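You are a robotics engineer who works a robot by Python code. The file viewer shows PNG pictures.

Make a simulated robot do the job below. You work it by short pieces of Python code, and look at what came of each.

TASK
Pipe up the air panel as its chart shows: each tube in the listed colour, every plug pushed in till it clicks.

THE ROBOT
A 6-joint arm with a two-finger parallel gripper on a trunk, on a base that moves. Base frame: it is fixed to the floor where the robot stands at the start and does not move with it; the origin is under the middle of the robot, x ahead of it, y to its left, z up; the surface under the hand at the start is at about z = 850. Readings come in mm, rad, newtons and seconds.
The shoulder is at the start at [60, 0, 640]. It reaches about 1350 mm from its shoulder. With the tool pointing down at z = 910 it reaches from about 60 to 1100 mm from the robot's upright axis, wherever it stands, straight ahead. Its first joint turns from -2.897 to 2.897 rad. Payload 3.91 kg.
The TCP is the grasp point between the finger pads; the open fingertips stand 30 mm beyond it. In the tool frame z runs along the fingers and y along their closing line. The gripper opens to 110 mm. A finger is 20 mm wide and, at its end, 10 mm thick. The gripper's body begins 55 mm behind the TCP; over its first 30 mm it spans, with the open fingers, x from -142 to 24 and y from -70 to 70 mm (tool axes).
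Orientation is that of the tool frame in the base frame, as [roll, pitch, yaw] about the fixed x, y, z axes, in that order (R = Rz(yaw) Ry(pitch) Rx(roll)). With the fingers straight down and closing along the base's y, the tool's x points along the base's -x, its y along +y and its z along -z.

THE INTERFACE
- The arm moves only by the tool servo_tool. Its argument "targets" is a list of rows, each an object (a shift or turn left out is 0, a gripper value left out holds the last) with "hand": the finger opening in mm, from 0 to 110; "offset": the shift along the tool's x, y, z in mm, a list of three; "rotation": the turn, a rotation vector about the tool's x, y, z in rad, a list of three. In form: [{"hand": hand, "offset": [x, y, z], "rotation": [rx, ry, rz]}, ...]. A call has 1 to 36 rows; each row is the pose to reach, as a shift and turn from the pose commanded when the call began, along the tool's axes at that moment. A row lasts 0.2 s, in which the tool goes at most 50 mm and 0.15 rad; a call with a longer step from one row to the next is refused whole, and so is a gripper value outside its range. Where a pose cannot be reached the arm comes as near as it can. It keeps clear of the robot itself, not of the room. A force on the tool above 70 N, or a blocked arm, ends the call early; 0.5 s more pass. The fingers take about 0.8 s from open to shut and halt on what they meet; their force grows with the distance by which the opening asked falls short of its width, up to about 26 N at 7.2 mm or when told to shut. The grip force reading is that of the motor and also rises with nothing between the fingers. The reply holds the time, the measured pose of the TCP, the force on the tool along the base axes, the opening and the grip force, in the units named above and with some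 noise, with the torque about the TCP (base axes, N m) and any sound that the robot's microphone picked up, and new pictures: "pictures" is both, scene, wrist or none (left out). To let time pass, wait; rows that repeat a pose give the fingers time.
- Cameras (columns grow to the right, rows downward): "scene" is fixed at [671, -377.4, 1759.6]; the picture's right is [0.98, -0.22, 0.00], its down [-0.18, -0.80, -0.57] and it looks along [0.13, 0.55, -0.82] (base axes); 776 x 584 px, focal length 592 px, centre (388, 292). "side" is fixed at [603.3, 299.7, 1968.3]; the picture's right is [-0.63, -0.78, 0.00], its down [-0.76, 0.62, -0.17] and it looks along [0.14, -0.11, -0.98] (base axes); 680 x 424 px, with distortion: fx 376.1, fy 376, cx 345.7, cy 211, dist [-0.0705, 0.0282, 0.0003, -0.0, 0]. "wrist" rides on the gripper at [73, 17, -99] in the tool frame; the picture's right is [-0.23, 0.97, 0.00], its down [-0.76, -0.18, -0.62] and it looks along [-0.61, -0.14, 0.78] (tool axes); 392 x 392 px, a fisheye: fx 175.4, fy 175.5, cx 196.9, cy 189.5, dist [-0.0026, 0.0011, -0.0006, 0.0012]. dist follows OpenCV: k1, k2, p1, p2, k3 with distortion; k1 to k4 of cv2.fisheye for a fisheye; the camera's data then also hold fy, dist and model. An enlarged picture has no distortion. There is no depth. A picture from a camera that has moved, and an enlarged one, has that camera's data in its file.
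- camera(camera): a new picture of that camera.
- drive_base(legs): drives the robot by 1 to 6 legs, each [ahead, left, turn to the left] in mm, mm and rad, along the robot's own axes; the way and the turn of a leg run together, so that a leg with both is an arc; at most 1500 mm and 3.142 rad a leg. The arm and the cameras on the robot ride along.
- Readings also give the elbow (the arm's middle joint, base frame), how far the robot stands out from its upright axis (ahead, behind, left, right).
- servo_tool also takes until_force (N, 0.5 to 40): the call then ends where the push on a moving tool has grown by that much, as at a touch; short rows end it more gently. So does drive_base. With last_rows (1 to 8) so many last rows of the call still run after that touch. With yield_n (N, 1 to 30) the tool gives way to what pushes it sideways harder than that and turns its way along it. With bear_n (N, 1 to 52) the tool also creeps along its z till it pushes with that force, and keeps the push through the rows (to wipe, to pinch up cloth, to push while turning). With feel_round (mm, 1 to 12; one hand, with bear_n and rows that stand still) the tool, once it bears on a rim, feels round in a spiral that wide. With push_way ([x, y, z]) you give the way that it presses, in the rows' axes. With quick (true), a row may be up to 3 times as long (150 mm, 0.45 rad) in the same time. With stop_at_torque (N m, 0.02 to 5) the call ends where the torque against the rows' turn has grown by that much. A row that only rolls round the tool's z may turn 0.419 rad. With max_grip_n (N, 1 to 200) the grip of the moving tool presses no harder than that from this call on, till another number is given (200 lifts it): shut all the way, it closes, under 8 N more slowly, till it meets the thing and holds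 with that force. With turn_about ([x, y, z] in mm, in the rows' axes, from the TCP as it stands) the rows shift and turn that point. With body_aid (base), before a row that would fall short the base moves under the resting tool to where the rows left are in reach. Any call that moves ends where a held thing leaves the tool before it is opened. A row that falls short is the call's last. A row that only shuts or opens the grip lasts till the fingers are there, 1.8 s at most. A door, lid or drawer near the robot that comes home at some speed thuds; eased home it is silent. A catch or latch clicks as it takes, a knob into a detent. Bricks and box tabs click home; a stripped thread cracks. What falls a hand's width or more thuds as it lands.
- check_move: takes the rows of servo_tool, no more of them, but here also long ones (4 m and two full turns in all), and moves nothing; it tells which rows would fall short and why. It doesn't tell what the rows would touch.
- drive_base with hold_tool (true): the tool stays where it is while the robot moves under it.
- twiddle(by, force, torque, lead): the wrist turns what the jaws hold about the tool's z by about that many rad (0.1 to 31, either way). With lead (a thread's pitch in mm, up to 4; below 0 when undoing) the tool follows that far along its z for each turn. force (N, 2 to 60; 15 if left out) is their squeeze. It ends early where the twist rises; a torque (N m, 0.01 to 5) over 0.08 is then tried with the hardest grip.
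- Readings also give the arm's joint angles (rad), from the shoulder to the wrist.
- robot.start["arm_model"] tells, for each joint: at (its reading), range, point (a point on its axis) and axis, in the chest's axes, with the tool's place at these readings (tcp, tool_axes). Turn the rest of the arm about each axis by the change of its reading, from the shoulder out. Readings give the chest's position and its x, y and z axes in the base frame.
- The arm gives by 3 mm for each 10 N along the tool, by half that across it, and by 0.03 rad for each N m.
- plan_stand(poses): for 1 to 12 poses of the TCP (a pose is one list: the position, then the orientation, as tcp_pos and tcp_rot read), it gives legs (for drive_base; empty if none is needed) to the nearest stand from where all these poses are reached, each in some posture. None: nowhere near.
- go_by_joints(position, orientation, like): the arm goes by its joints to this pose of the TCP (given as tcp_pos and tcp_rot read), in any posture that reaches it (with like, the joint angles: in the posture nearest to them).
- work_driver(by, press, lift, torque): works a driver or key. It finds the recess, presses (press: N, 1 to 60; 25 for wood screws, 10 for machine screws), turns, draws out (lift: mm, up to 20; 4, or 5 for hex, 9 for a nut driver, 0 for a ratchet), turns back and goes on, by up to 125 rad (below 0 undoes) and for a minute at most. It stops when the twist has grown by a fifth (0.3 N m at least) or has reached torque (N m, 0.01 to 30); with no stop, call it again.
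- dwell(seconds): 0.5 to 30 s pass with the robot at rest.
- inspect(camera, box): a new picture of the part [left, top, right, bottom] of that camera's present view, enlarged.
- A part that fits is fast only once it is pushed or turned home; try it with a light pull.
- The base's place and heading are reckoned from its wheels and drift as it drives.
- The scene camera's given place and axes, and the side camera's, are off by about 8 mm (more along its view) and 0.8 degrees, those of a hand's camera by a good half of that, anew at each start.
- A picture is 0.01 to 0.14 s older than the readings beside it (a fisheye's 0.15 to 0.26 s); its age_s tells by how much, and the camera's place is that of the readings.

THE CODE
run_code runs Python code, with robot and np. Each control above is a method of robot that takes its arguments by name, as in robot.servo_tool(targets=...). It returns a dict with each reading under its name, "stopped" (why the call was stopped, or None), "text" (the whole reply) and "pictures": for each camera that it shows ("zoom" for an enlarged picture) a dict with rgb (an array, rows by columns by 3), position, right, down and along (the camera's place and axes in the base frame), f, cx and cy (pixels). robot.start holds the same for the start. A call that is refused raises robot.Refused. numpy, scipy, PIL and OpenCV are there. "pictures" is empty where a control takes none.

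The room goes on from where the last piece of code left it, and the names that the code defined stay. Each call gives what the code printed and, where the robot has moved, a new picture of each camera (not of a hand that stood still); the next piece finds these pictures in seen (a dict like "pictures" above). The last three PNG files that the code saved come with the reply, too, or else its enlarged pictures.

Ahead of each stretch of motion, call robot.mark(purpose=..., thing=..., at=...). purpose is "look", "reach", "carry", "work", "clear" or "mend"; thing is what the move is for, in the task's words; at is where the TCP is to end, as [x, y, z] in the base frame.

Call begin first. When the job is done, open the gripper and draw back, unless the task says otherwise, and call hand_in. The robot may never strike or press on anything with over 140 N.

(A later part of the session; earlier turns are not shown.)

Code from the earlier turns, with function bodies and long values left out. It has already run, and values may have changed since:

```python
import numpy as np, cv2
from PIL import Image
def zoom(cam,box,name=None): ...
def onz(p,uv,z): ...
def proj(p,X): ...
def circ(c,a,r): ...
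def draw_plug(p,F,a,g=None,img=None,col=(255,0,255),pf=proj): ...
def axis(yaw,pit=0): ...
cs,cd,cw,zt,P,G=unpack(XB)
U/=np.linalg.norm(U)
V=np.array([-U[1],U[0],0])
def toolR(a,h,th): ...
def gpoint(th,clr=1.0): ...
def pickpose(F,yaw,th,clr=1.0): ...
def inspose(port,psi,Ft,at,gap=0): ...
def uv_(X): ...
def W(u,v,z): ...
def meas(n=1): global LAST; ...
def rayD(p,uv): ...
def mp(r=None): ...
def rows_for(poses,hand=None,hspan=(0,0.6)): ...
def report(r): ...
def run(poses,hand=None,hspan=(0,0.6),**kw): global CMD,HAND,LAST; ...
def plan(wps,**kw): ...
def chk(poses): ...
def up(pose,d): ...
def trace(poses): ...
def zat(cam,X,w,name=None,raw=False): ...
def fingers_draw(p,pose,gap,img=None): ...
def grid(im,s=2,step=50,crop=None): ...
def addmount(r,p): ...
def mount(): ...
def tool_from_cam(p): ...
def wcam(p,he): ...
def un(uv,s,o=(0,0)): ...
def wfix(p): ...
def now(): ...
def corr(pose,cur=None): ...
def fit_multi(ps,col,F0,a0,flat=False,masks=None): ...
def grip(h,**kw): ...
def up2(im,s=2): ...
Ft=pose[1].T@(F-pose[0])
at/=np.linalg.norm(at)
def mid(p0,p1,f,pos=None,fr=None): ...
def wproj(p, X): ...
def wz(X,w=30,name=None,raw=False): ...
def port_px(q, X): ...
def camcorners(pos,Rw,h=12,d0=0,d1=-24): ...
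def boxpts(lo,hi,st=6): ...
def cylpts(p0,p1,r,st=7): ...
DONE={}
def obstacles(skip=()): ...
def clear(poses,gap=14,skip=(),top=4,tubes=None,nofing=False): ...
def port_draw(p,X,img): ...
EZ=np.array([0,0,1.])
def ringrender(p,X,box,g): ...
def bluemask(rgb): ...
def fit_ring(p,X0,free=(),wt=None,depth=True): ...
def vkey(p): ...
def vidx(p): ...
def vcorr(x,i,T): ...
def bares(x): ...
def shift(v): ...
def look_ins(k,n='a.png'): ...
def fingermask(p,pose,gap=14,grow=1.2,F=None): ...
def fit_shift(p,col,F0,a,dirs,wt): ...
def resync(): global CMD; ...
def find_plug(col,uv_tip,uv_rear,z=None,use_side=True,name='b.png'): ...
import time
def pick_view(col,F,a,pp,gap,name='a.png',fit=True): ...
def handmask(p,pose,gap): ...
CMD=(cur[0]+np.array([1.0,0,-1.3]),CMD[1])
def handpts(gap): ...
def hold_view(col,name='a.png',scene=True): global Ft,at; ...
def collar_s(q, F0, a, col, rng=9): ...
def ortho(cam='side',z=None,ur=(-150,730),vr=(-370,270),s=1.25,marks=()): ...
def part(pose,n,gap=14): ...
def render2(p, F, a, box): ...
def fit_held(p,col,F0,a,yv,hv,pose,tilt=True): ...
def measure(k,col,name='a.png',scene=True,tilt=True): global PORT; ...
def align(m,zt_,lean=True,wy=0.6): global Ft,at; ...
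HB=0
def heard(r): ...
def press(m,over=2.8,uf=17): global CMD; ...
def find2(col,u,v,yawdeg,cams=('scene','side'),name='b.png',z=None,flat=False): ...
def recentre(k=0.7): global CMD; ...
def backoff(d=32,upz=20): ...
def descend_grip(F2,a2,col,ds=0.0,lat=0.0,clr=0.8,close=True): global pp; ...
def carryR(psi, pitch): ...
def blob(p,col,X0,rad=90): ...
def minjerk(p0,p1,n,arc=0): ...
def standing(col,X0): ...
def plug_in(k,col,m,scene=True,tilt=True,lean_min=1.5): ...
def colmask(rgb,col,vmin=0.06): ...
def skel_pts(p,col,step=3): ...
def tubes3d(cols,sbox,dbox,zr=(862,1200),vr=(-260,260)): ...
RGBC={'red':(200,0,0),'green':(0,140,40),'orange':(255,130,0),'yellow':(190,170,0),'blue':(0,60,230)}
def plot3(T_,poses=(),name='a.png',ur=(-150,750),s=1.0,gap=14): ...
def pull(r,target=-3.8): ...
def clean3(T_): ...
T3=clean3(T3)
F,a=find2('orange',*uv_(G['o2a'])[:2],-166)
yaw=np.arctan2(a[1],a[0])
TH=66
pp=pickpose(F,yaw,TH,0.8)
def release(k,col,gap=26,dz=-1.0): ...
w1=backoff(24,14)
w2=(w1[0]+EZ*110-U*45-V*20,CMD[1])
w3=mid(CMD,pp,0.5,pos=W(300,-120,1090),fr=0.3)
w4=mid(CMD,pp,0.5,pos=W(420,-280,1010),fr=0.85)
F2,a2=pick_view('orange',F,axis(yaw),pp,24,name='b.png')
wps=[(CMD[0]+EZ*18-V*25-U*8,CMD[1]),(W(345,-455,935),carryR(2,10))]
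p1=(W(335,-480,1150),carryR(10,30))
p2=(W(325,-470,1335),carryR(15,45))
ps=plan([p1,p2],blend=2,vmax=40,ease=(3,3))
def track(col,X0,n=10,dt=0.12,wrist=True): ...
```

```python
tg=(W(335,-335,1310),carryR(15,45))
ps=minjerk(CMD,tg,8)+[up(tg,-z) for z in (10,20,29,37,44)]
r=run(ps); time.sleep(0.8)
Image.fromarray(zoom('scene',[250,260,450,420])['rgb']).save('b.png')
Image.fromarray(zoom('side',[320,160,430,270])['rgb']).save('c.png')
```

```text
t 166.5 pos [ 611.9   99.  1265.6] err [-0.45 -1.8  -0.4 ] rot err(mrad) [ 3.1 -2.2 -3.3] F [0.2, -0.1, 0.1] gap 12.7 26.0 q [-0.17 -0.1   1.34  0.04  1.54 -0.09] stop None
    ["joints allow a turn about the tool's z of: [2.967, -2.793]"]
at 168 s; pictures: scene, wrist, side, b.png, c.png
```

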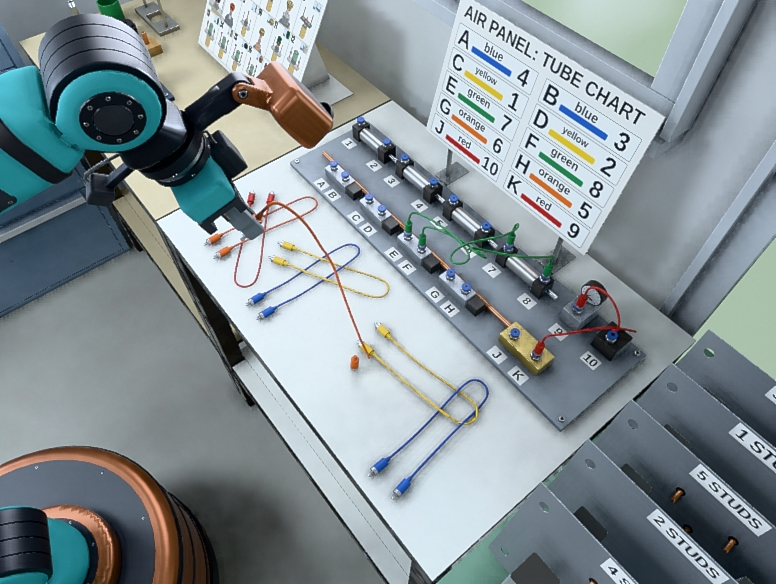

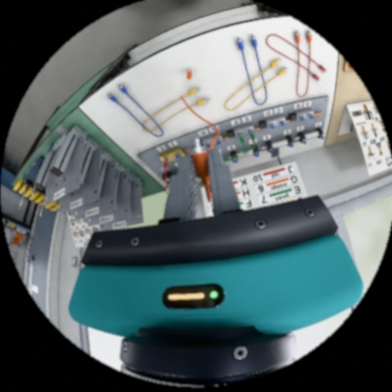

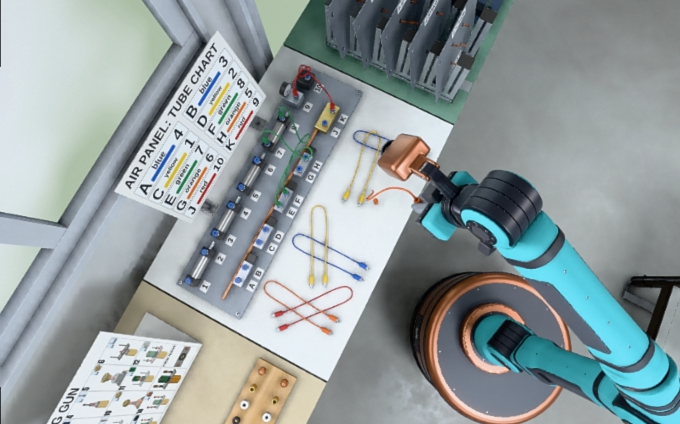

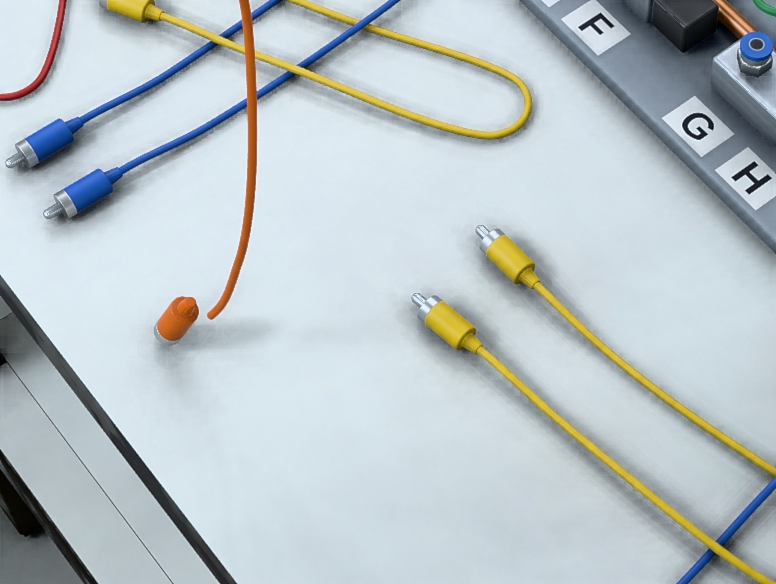

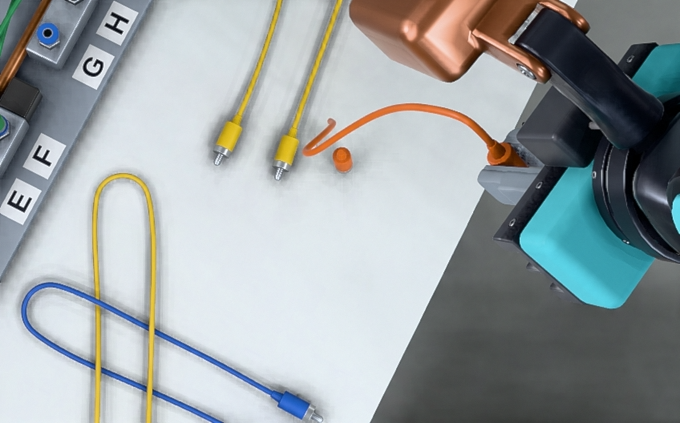

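```python
r=run([shift([0,0,-z]) for z in (5,11,17,22,26)]); time.sleep(0.8)
Image.fromarray(zoom('scene',[250,260,450,420])['rgb']).save('b.png')
Image.fromarray(zoom('side',[320,160,430,270])['rgb']).save('c.png')
```

```text
t 171.8 pos [ 611.8  100.3 1238.6] err [-0.55 -0.5  -1.4 ] rot err(mrad) [ 3.1 -2.2 -1.3] F [-0.4, 0.6, -0.3] gap 12.7 26.0 q [-0.17 -0.12  1.41  0.04  1.49 -0.09] stop None
    ["joints allow a turn about the tool's z of: [2.967, -2.793]"]
at 172 s; pictures: scene, wrist, side, b.png, c.png
```

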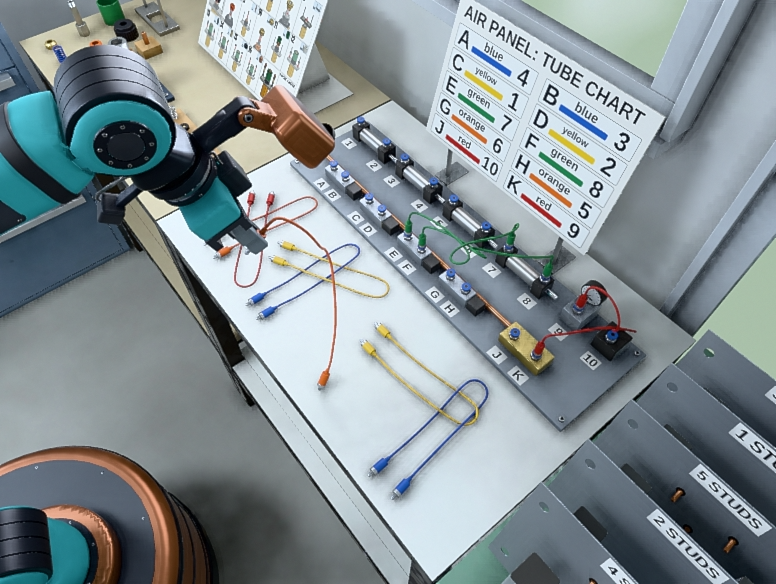

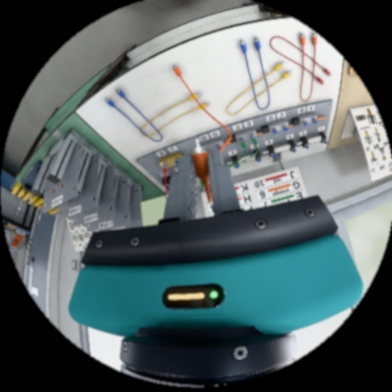

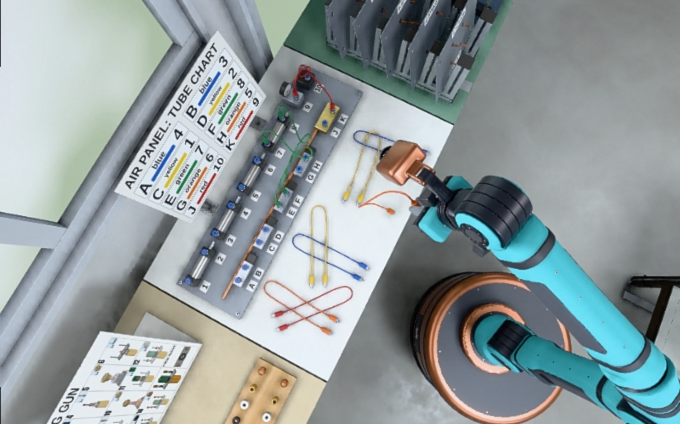

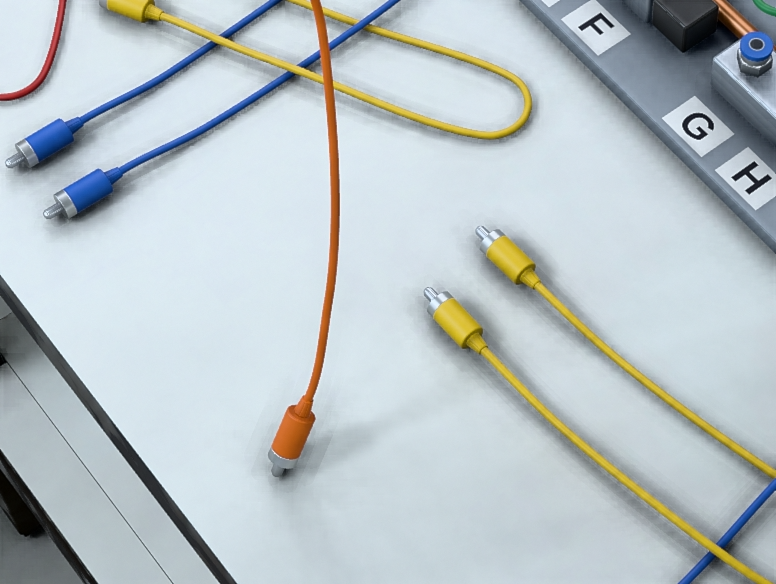

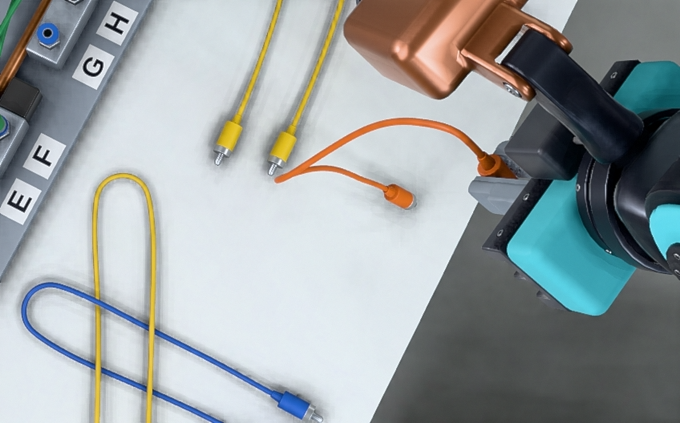

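```python
PSI=-3
hov=inspose(P['G'],PSI,Ft,at,gap=9+6); hv=axis(np.radians(PSI))
wps=[(W(235,-325,1250),carryR(15,47)),(W(245,-225,1170),carryR(8,62)),(hov[0]-hv*100+EZ*75,carryR(PSI,85)),(hov[0]-hv*45+EZ*10,hov[1]),hov]
ps=plan(wps,blend=1.5,vmax=36,ease=(2,3)); trace(ps); print(clear(ps,skip=('G',),top=5))
r=run(ps); time.sleep(0.3)
m=measure('G','orange')
Image.fromarray(zoom('scene',[300,200,530,400])['rgb']).save('b.png')
```

```text
n 19 qmin [-0.4  -0.13  1.41 -1.5   0.35 -0.07] qmax [-0.19  0.22  1.84  0.03  1.49  1.66] max step [0.07 0.05 0.05 0.21 0.12 0.22]
[('fing', 'portH', 26.1, 18), ('fing', 'blkG', 33.2, 18), ('fing', 'blkH', 33.8, 18), ('fing', 'portF', 37.0, 17), ('fing', 'blkF', 38.4, 18)]
t 177.1 pos [900.6 217.9 941.2] err [-0.52  0.68 -0.88] rot err(mrad) [-1.4  1.6  2.5] F [0.1, 0.0, 0.3] gap 12.7 25.8 q [-0.34  0.21  1.78 -1.49  0.35  1.65] stop None
    ["joints allow a turn about the tool's z of: [1.396, -4.712]"]
slip -0.3 model y,h,z [ 0.58  0.12 15.25]  wrist y,z [ 0.42 14.99]
scene y,h of collar [-19.48  -6.79]  h of grip point -6.31 lean in grip -1.7 deg axis [  -31.     1. -1000.]
at 177 s; pictures: scene, wrist, side, a.png, b.png
```

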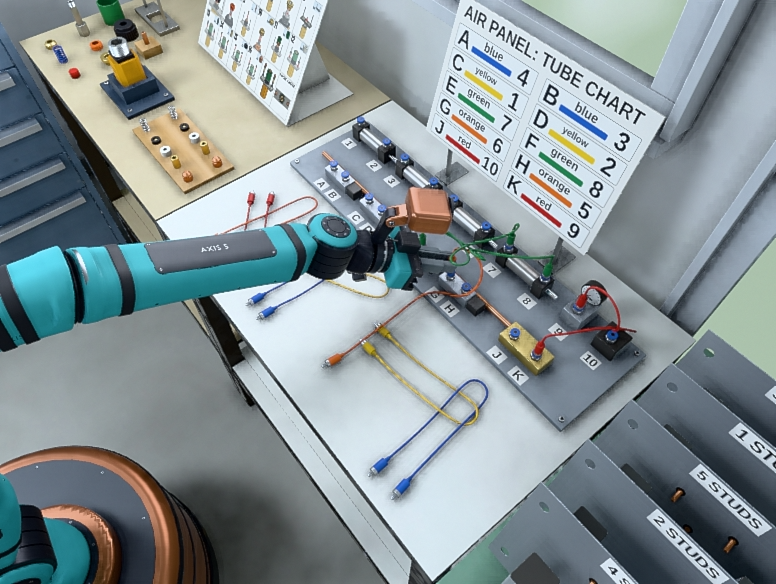

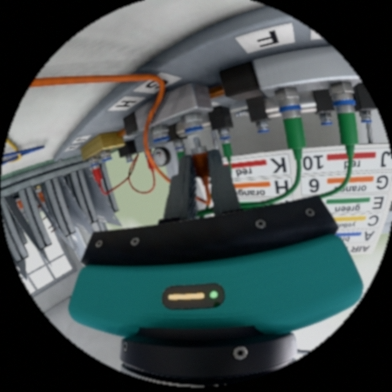

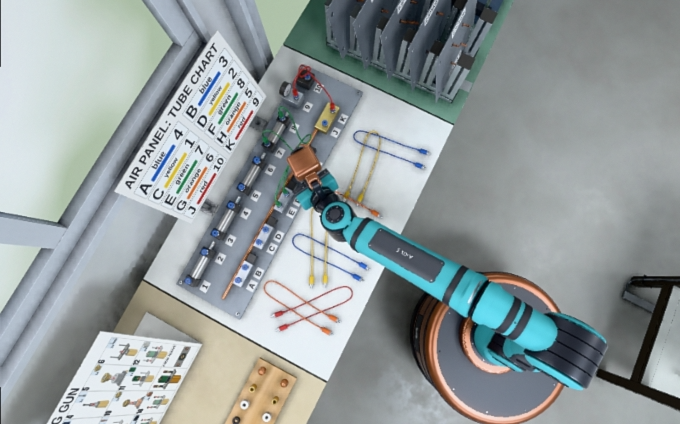

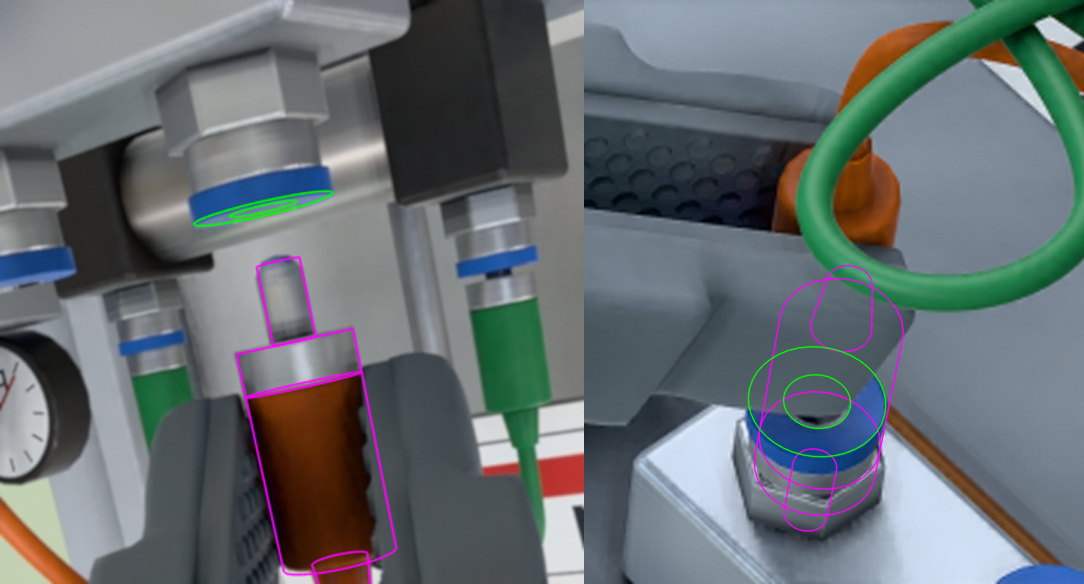

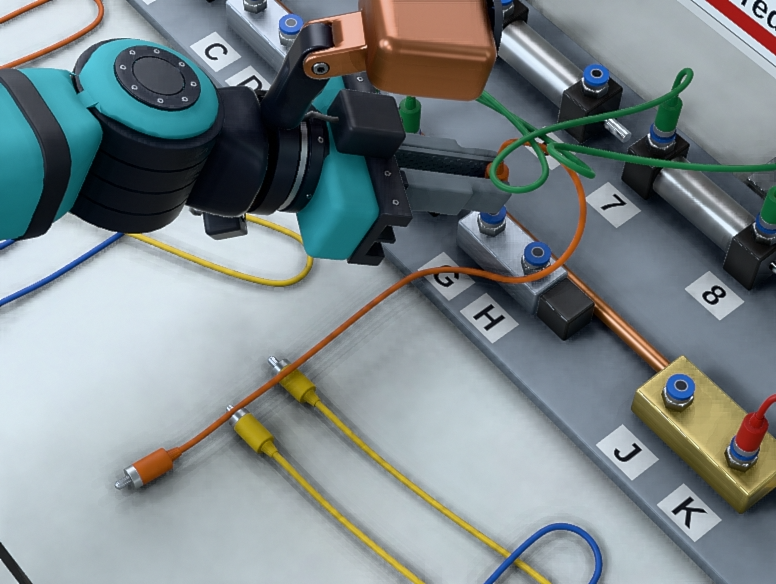

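```python
ims=[wz(P[k]+[0,0,6],14)['rgb'] for k in ('7','8','F','E')]
Image.fromarray(np.vstack([np.hstack(ims[:2]),np.hstack(ims[2:])])).save('a.png')
ims=[zat('scene',P[k]+[0,0,10],22)['rgb'][100:484,200:576] for k in ('7','8','9','K')]
Image.fromarray(np.vstack([np.hstack(ims[:2]),np.hstack(ims[2:])])).save('b.png')
```

```text
at 177 s; pictures: a.png, b.png
```

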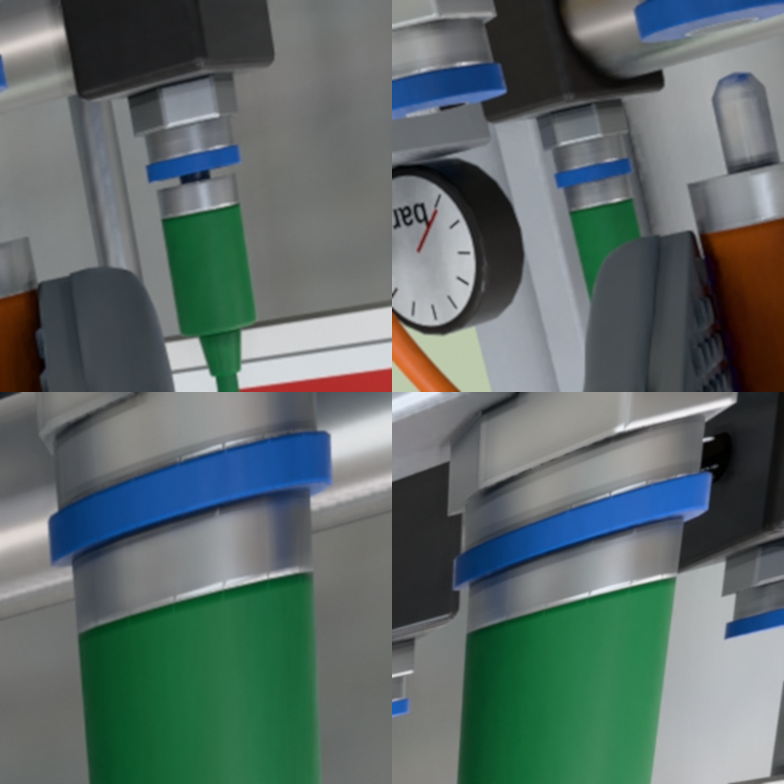

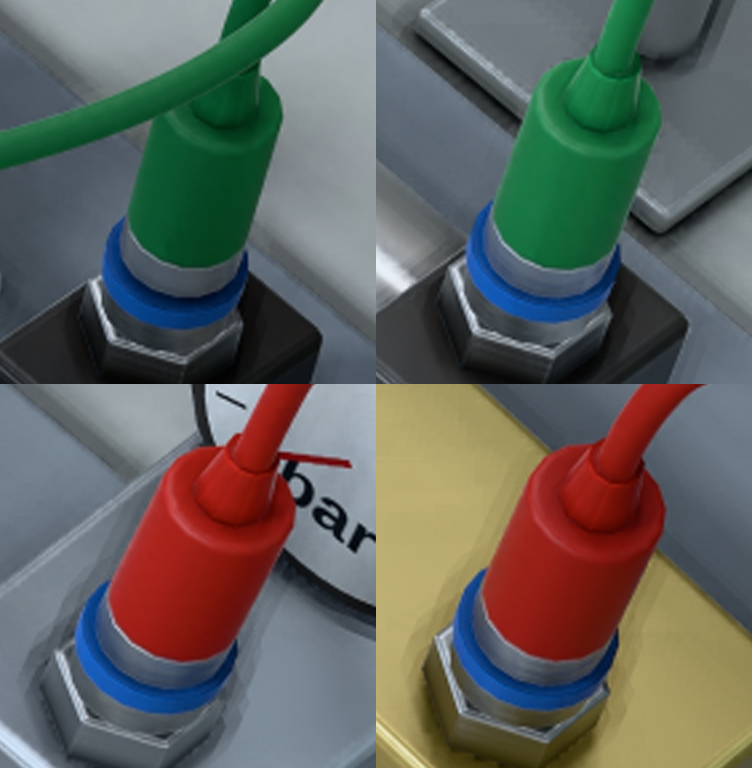

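```python
def fit_held(p,col,F0,a,yv,hv,pose,tilt=True):
    m=colmask(p['rgb'],col); c=proj(p,F0-a*19); sc=p['f']/((F0-p['position'])@p['along']); w=int(22*sc);H,W_=m.shape
    box=[max(0,int(c[0])-w),max(0,int(c[1])-w),min(W_,int(c[0])+w),min(H,int(c[1])+w)]
    mm=m[box[1]:box[3],box[0]:box[2]]
    others=[o for o in RGBC if o!=col and not {o,col} in ({'red','orange'},{'orange','yellow'})]
    occ=cv2.dilate((sum(colmask(p['rgb'],o) for o in others)>0.5).astype(np.uint8),np.ones((7,7),np.uint8))
    def mk(x):
        C=F0-a*16+yv*x[0]+hv*x[1]; b=a+hv*x[2]/16; b/=np.linalg.norm(b); return C+b*16,b
    x=np.array([YPRI,0,0.])
    for sg in (1.2,0.6,0.3,0.2):
        wt=fingermask(p,(pose[0]+yv*x[0]+hv*x[1],pose[1]),grow=0.9)*(1-occ)
        if col=='blue': cv2.fillConvexPoly(wt,cv2.convexHull(proj(p,np.vstack([circ(PORT,EZ,9),circ(PORT-EZ*4,EZ,9)])).astype(np.int32)),0)
        wt=wt[box[1]:box[3],box[0]:box[2]]
        F,b=mk(x); sil=render2(p,F,b,box); near=cv2.dilate((sil>0.5).astype(np.uint8),np.ones((int(sc*(1.2+2*sg))*2+1,)*2,np.uint8))
        tip=proj(p,F-b*39)-box[:2]; w2=(wt*near).astype(np.float32); cv2.circle(w2,(int(tip[0]),int(tip[1])),int(4.2*sc),0,-1)
        res=lambda x: np.r_[cv2.GaussianBlur((render2(p,*mk(x),box)-mm)*w2,(0,0),sg*sc)[::2,::2].ravel()/sc,x[2]*(0.05 if tilt and sg<1 else 30),(x[0]-YPRI)*(1.0 if sg<0.5 else 3)]
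        for it in range(6):
            r=res(x);I=np.eye(3);J=np.stack([(res(x+0.15*d)-res(x-0.15*d))/0.3 for d in I],1)
            dx=np.linalg.solve(J.T@J+1e-3*I,-J.T@r);x+=np.clip(dx,-1,1)
            if np.abs(dx).max()<0.01:break
    return mk(x)
def measure(k,col,name='a.png',scene=True,tilt=True):
    global PORT,YPRI
    PORT=P[k]
    pose=now(); Fh=pose[0]+pose[1]@Ft; ah=pose[1]@at; yv=pose[1][:,1]; hv=np.cross(ah,yv)
    qw=wfix(zoom('wrist',[162,108,234,180],'iw'))
    s=collar_s(qw,Fh,ah,col,rng=3.5); Fh=Fh+ah*s
    wt=np.ones((392,392),np.float32)
    cv2.fillConvexPoly(wt,cv2.convexHull(proj(qw,np.vstack([circ(Fh-ah*30,ah,25),circ(Fh-ah*2,ah,9)])).astype(np.int32)),0)
    Xr,_=fit_ring(qw,P[k],depth=False,wt=wt); dw=Fh-Xr
    print('slip %.1f model y,h,z'%s,np.array([(Fh-P[k])@yv,(Fh-P[k])@hv,(Fh-P[k])[2]]),' wrist y,z',np.array([dw@yv,dw[2]]))
    A=up2(port_draw(qw,Xr,draw_plug(qw,Fh,ah)),584/392)[:584]
    qs=zat('scene',P[k]+[0,0,dw[2]*0.5+14],25,'is'); F1=Fh+np.array([0,0,P[k][2]+dw[2]-Fh[2]]); ds=None; B=qs['rgb']; b=ah
    YPRI=dw@yv-0.4-(F1-P[k])@yv
    if scene:
        F2,b=fit_held(qs,col,F1,ah,yv,hv,(pose[0]+F1-Fh,pose[1]),tilt); ds=np.array([(F2-P[k])@yv,(F2-P[k])@hv])
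        print('scene y,h of collar',ds,' h of grip point %.2f'%((F2-b*16-P[k])@hv),'lean in grip %.1f deg'%np.degrees(b@hv),'axis',(b*1000).round(0))
        B=port_draw(qs,P[k],draw_plug(qs,F2,b))
    Image.fromarray(np.hstack([A,B[:,140:640]])).save(name)
    return dict(y=dw@yv,z=dw[2],ds=ds,yv=yv,hv=hv,hm=(Fh-P[k])@hv,b=b,ah=ah,Fh=Fh,pose=pose,s=s)
def seat_view(name='c.png'):
    time.sleep(0.3); Image.fromarray(up2(zoom('wrist',[176,126,216,166])['rgb'],1.3)).save(name)
def press(m,over=4.6,uf=20):
    global CMD
    y=0.6*(m['y']-0.15)+0.4*m['ds'][0] if m['ds'] is not None else m['y']-0.15
    h=m['ds'][1] if m['ds'] is not None else m['hm']+HB
    lat=-m['yv']*y-m['hv']*h; e0=now()[0]-CMD[0]
    zs=[z for z in (11,9,7,5,3,1,-1,-2.6,-3.8,-over) if z<m['z']-0.5]
    r=run([shift(lat+EZ*(z-m['z'])) for z in zs],until_force=uf)
    if r['stopped']:
        cur=now(); CMD=(np.array([CMD[0][0],CMD[0][1],cur[0][2]-e0[2]-r['ft_force'][2]*0.25]),CMD[1])
    print('torque',r['wrist_torque']); return r
def pull(r,target=-4):
    d=min(8.8,4.0+(r['ft_force'][2]-target)*0.22)
    z0=now()[0][2]; r=run([shift([0,0,d*0.6]),shift([0,0,d])]); print('pull: rose %.1f for %.1f commanded'%(now()[0][2]-z0,d)); return r
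def plug_in(k,col,m,scene=True,tilt=True,lean_min=1.5):
    lean=abs(np.degrees(m['b']@m['hv']))>lean_min
    if not lean and m['ds'] is not None:
        m=dict(m); m['ds']=m['ds']-np.array([0,(m['b']@m['hv'])*8]); m['b']=m['ah']
    tg=align(m,11.0,lean=lean)
    robot.mark(purpose='work',thing='%s plug into port %s'%(col,k),at=[float(v) for v in tg[0]-[0,0,11]])
    r=run([mid(CMD,tg,0.6),tg]); time.sleep(0.3)
    m=measure(k,col,'b.png',scene=scene,tilt=tilt and lean)
    off=np.hypot(m['y'],m['ds'][1] if m['ds'] is not None else 0)
    if off>2.2 or m['z']<9.3: print('not pressed: off',off); return m,r
    r=press(m)
    if any('snap' in h or 'click' in h for h in heard(r)):
        r=pull(r); seat_view()
    else: print('NO CLICK'); time.sleep(0.3); m=measure(k,col,'c.png',scene=scene)
    return m,r
m=measure('G','orange',tilt=False)
```

```text
slip -0.3 model y,h,z [ 0.58  0.12 15.25]  wrist y,z [ 0.41 14.99]
scene y,h of collar [ 0.11 -0.94]  h of grip point -0.94 lean in grip -0.0 deg axis [   -1.    -1. -1000.]
at 177 s; pictures: a.png
```

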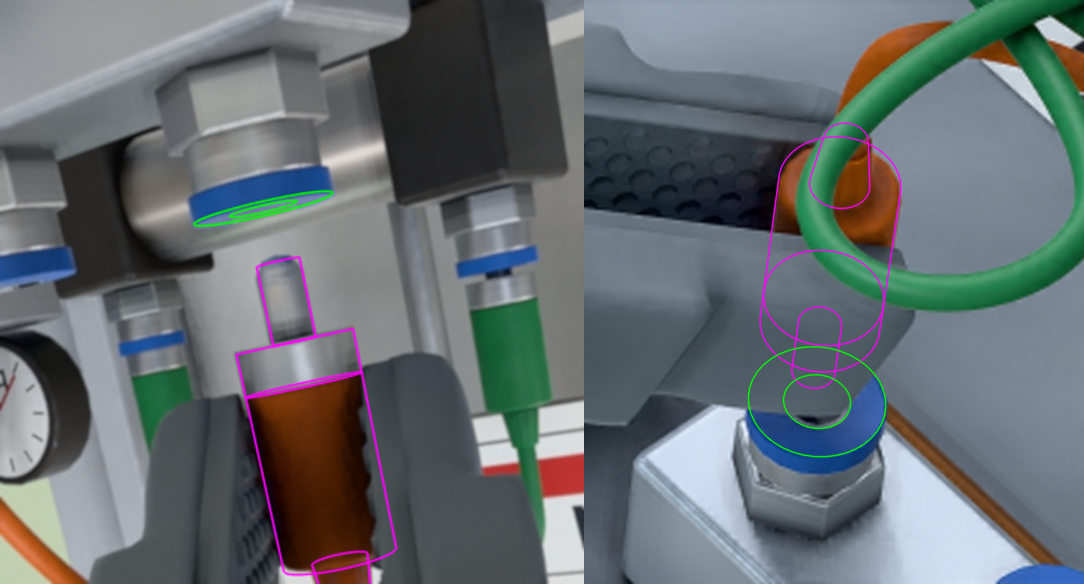

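```python
m,r=plug_in('G','orange',m,tilt=False)
```

```text
t 177.9 pos [901.6 217.4 938.4] err [-0.45  0.43  0.31] rot err(mrad) [-3.   2.7  2.8] F [0.0, 0.0, 0.8] gap 12.7 25.9 q [-0.33  0.22  1.78 -1.51  0.35  1.66] stop None
    ["joints allow a turn about the tool's z of: [1.222, -4.712]"]
slip 0.0 model y,h,z [-0.14  0.73 12.05]  wrist y,z [-0.25 12.49]
scene y,h of collar [-0.76 -0.21]  h of grip point -0.21 lean in grip -0.0 deg axis [   -3.    -3. -1000.]
t 180.2 pos [901.8 217.2 926.8] err [-0.49 -0.3   5.8 ] rot err(mrad) [-0.7 -8.5  3.2] F [0.3, -0.6, 13.1] gap 12.7 26.1 q [-0.33  0.22  1.8  -1.61  0.35  1.77] stop None
    ["joints allow a turn about the tool's z of: [1.222, -4.712]", 'heard: snap']
torque [-0.01, -0.24, -0.01]
t 181.0 pos [902.2 217.2 927.2] err [-0.09 -0.3  -1.56] rot err(mrad) [-2.4  6.6  0.8] F [-2.6, -0.4, -3.0] gap 12.7 26.1 q [-0.33  0.22  1.79 -1.54  0.35  1.71] stop None
    ["joints allow a turn about the tool's z of: [1.222, -4.712]"]
pull: rose 0.1 for 7.8 commanded
at 181 s; pictures: scene, wrist, side, b.png, c.png
```

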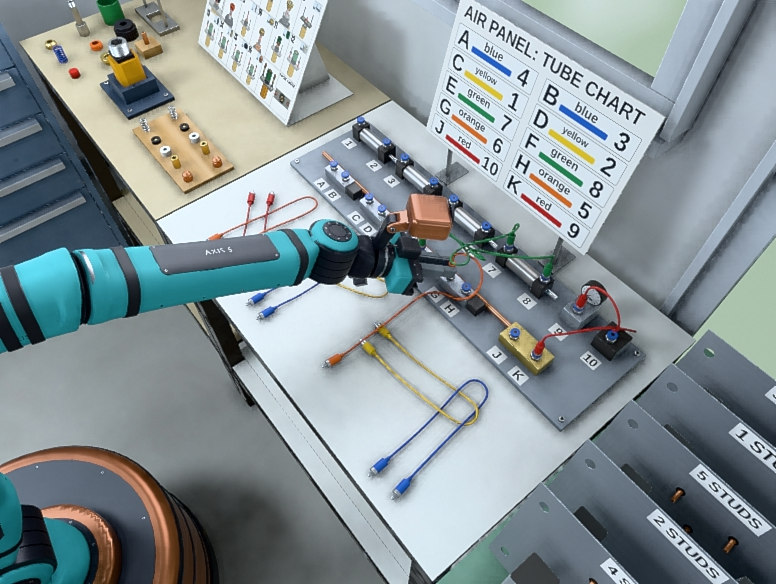

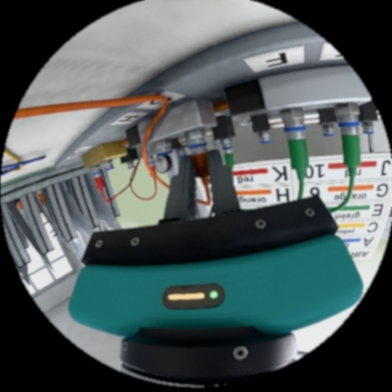

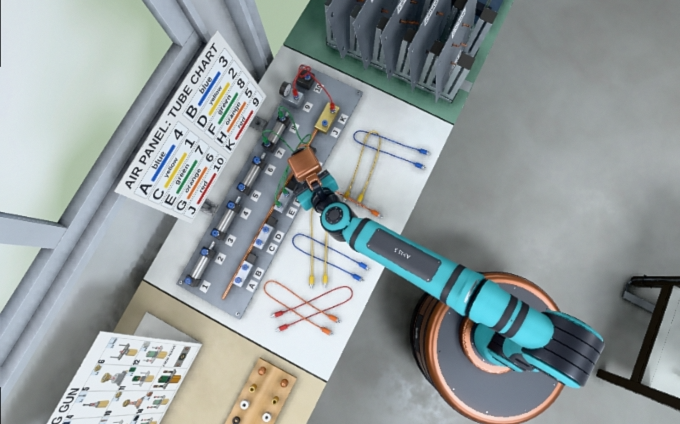

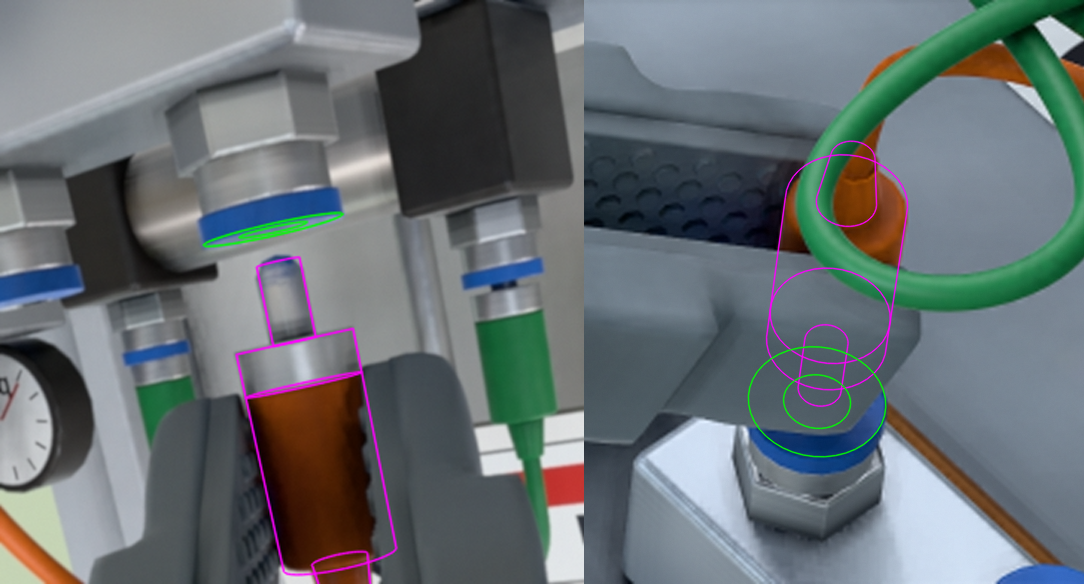

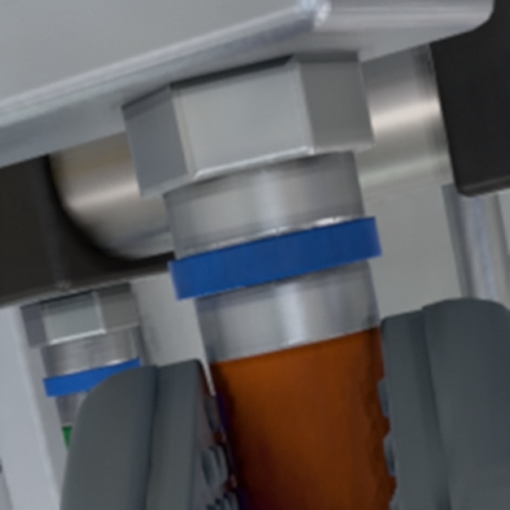

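```python
Ft7,at7=gpoint(65); Ft7=Ft7+at7*1.0
p7=inspose(P['7']+[0,0,1.4],-44,Ft7,at7); h7=axis(np.radians(-44))
r=release('G','orange',gap=26,dz=-1.5)
w1=backoff(55,14)
w2=(W(285,-125,1060),carryR(-20,82)); w3=(W(270,15,1095),carryR(-40,85)); w4=(p7[0]-h7*45+EZ*55,p7[1]); w5=(p7[0]-h7*26+EZ*4,p7[1])
ps=plan([w1,w2,w3,w4,w5],blend=1.4,ease=(2,3)); trace(ps); print(clear(ps[1:],gap=26,tubes=T3,top=6))
robot.mark(purpose='mend',thing='green plug in port 7, not fully home',at=[float(v) for v in p7[0]])
r=run(ps); time.sleep(0.3)
qw=wz(P['7']+[0,0,12],32); X,_=fit_ring(qw,P['7'],depth=False); print(X-P['7'])
Image.fromarray(up2(port_draw(qw,X,fingers_draw(qw,p7,26)),1.5)).save('a.png')
q=zat('scene',P['7']+[0,0,20],40); Image.fromarray(fingers_draw(q,now(),26)).save('b.png')
```

```text
t 182.0 pos [903.  216.8 926.6] err [ 0.71 -0.7  -0.66] rot err(mrad) [-5.2 -1.2  3.3] F [0.0, -0.1, -0.4] gap 26.5 0.1 q [-0.33  0.22  1.79 -1.57  0.35  1.73] stop None
    ["joints allow a turn about the tool's z of: [1.222, -4.712]"]
n 15 qmin [-0.53  0.08  1.17 -1.56  0.36  1.35] qmax [-0.34  0.59  1.84 -1.01  1.24  1.72] max step [0.04 0.1  0.14 0.18 0.15 0.14]
[('body', 'green', -0.2, 13), ('orange', 'green', 5.4, 0), ('fing', 'port7', 11.5, 13), ('fing', 'port6', 15.9, 13), ('body', 'portF', 16.5, 13), ('fing', 'portG', 21.2, 0)]
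t 185.6 pos [1010.1  277.4  941.2] err [-0.39 -0.65 -1.78] rot err(mrad) [-0.5  1.1 -4. ] F [0.1, -0.6, -0.6] gap 26.5 0.1 q [-0.46  0.58  1.22 -1.19  1.17  1.65] stop None
    ["joints allow a turn about the tool's z of: [1.222, -4.538]"]
[-1.07 -0.88 -1.71]
at 186 s; pictures: scene, wrist, side, a.png, b.png
```

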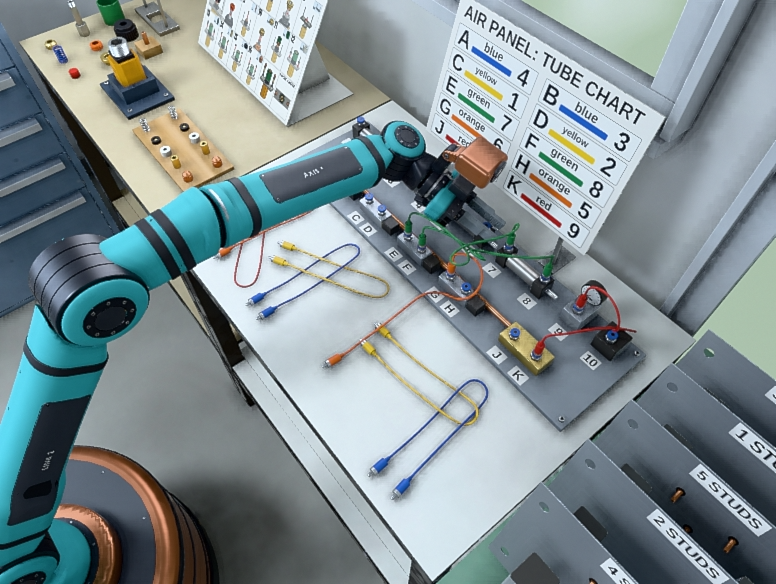

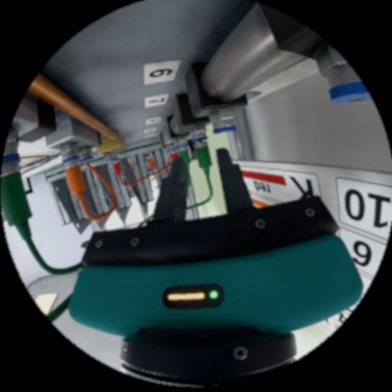

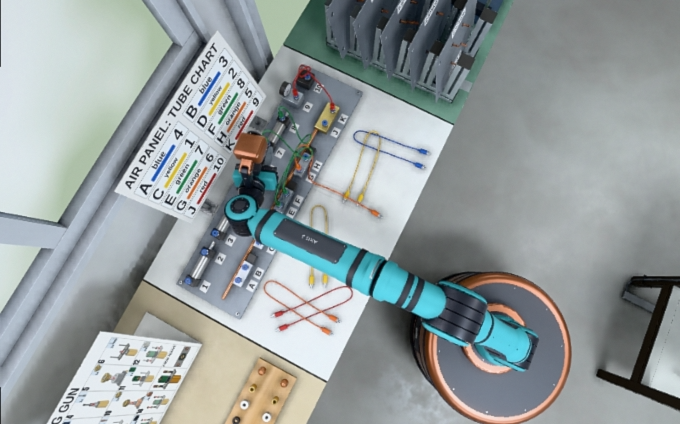

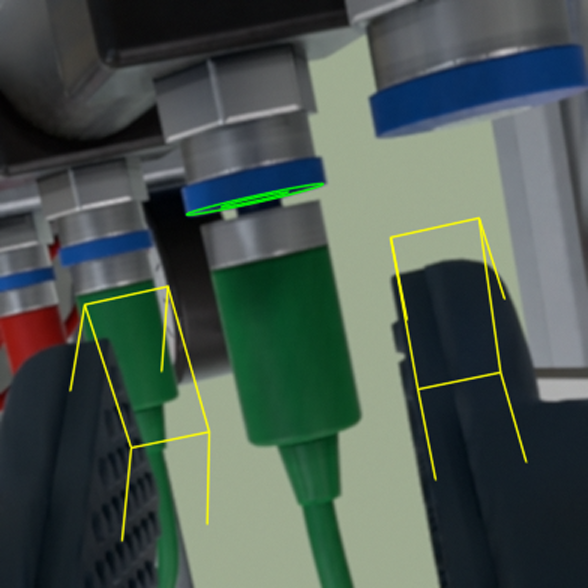

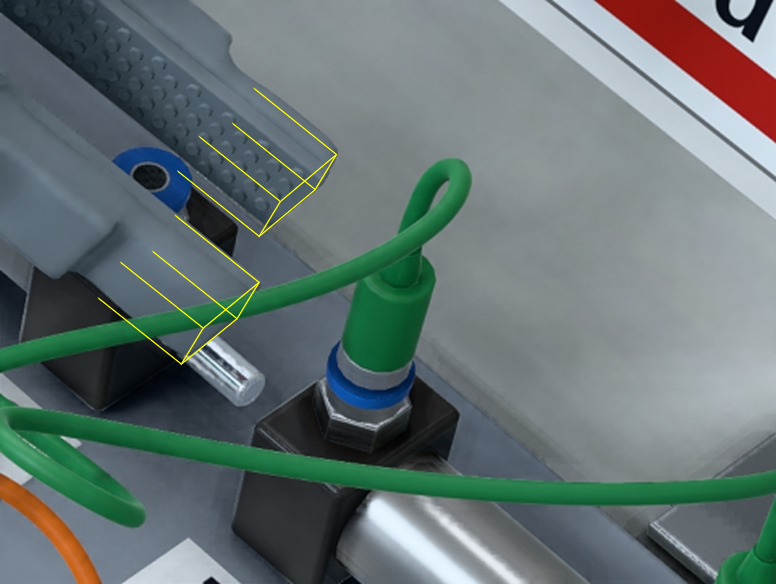

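```python
cur=now(); d=p7[0]+(X-P['7'])*np.array([0.8,0.8,0.6])+h7*1.2-cur[0]
r=run([shift(d*f) for f in (0.3,0.65,0.9,1)])
r=grip(0)
z0=now()[0][2]
r=run([shift([0,0,-z]) for z in (1.5,3,4.5,5.6,6.4)],until_force=20); print('sank',z0-now()[0][2]); seat_view('a.png')
```

```text
t 186.8 pos [1029.8  259.2  938.6] err [-1.41  0.03 -0.09] rot err(mrad) [-0.1  2.1 -1.9] F [0.7, 0.0, -0.8] gap 26.5 0.1 q [-0.43  0.6   1.19 -1.19  1.15  1.63] stop None
    ["joints allow a turn about the tool's z of: [1.396, -4.538]"]
t 187.4 pos [1030.   259.2  938.9] err [-1.21  0.03  0.21] rot err(mrad) [-0.6  4.  -3.5] F [-0.4, -0.4, -0.1] gap 12.9 26.3 q [-0.43  0.6   1.19 -1.19  1.15  1.62] stop None
    ['mean force: [-0.03, 0.16, -0.03]', "joints allow a turn about the tool's z of: [1.396, -4.538]"]
t 188.8 pos [1030.5  258.7  937.7] err [-0.71 -0.47  5.41] rot err(mrad) [-5.1 -5.6 -1.1] F [1.5, -1.2, 10.5] gap 12.9 26.2 q [-0.44  0.6   1.19 -1.2   1.15  1.64] stop None
    ["joints allow a turn about the tool's z of: [1.222, -4.538]"]
sank 1.6101560952453156
at 189 s; pictures: scene, wrist, side, a.png
```

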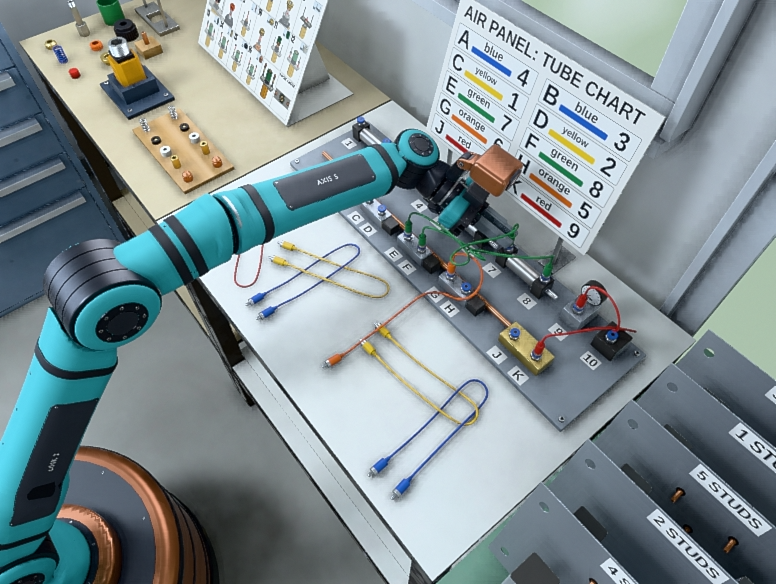

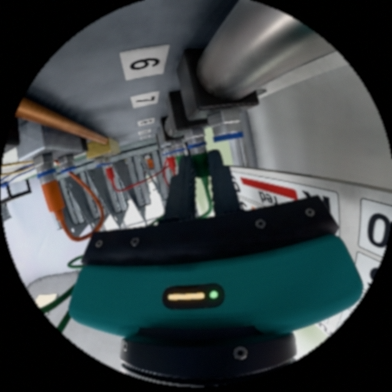

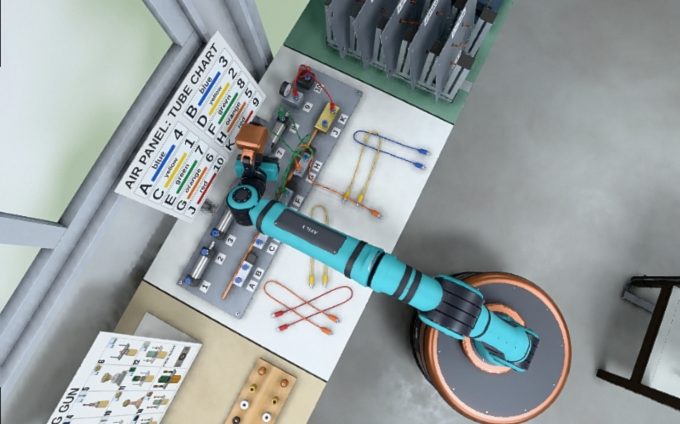

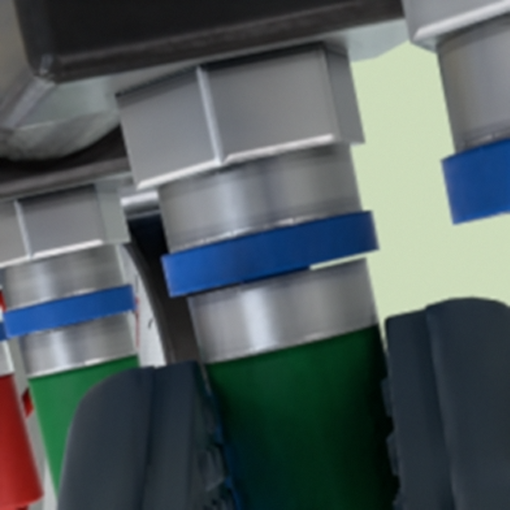

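```python
r=run([shift([0,0,-z]) for z in (1.2,2.2)],until_force=12); seat_view('a.png')
r=run([shift([0,0,5]),shift([0,0,9.0])]); seat_view('b.png')
F,a=find_plug('orange',(322,367),(343,355),name='c.png')
```

```text
t 189.3 pos [1030.4  258.7  937.6] err [-0.81 -0.47  7.51] rot err(mrad) [ -6.5 -11.2   2.3] F [0.0, -0.7, 14.0] gap 12.9 25.5 q [-0.44  0.6   1.19 -1.2   1.15  1.64] stop None
    ["joints allow a turn about the tool's z of: [1.222, -4.538]"]
t 190.0 pos [1030.9  258.7  937.9] err [-0.31 -0.47 -1.19] rot err(mrad) [-5.1  4.2 -4.8] F [-3.7, -1.4, -0.2] gap 12.9 26.0 q [-0.43  0.6   1.19 -1.19  1.15  1.62] stop None
    ["joints allow a turn about the tool's z of: [1.396, -4.538]"]
F [677.47 113.1  856.8 ] uv [ 350.58 -270.59  856.8 ] yaw -160.1 pitch -1.2
at 190 s; pictures: scene, wrist, side, a.png, b.png, c.png
```

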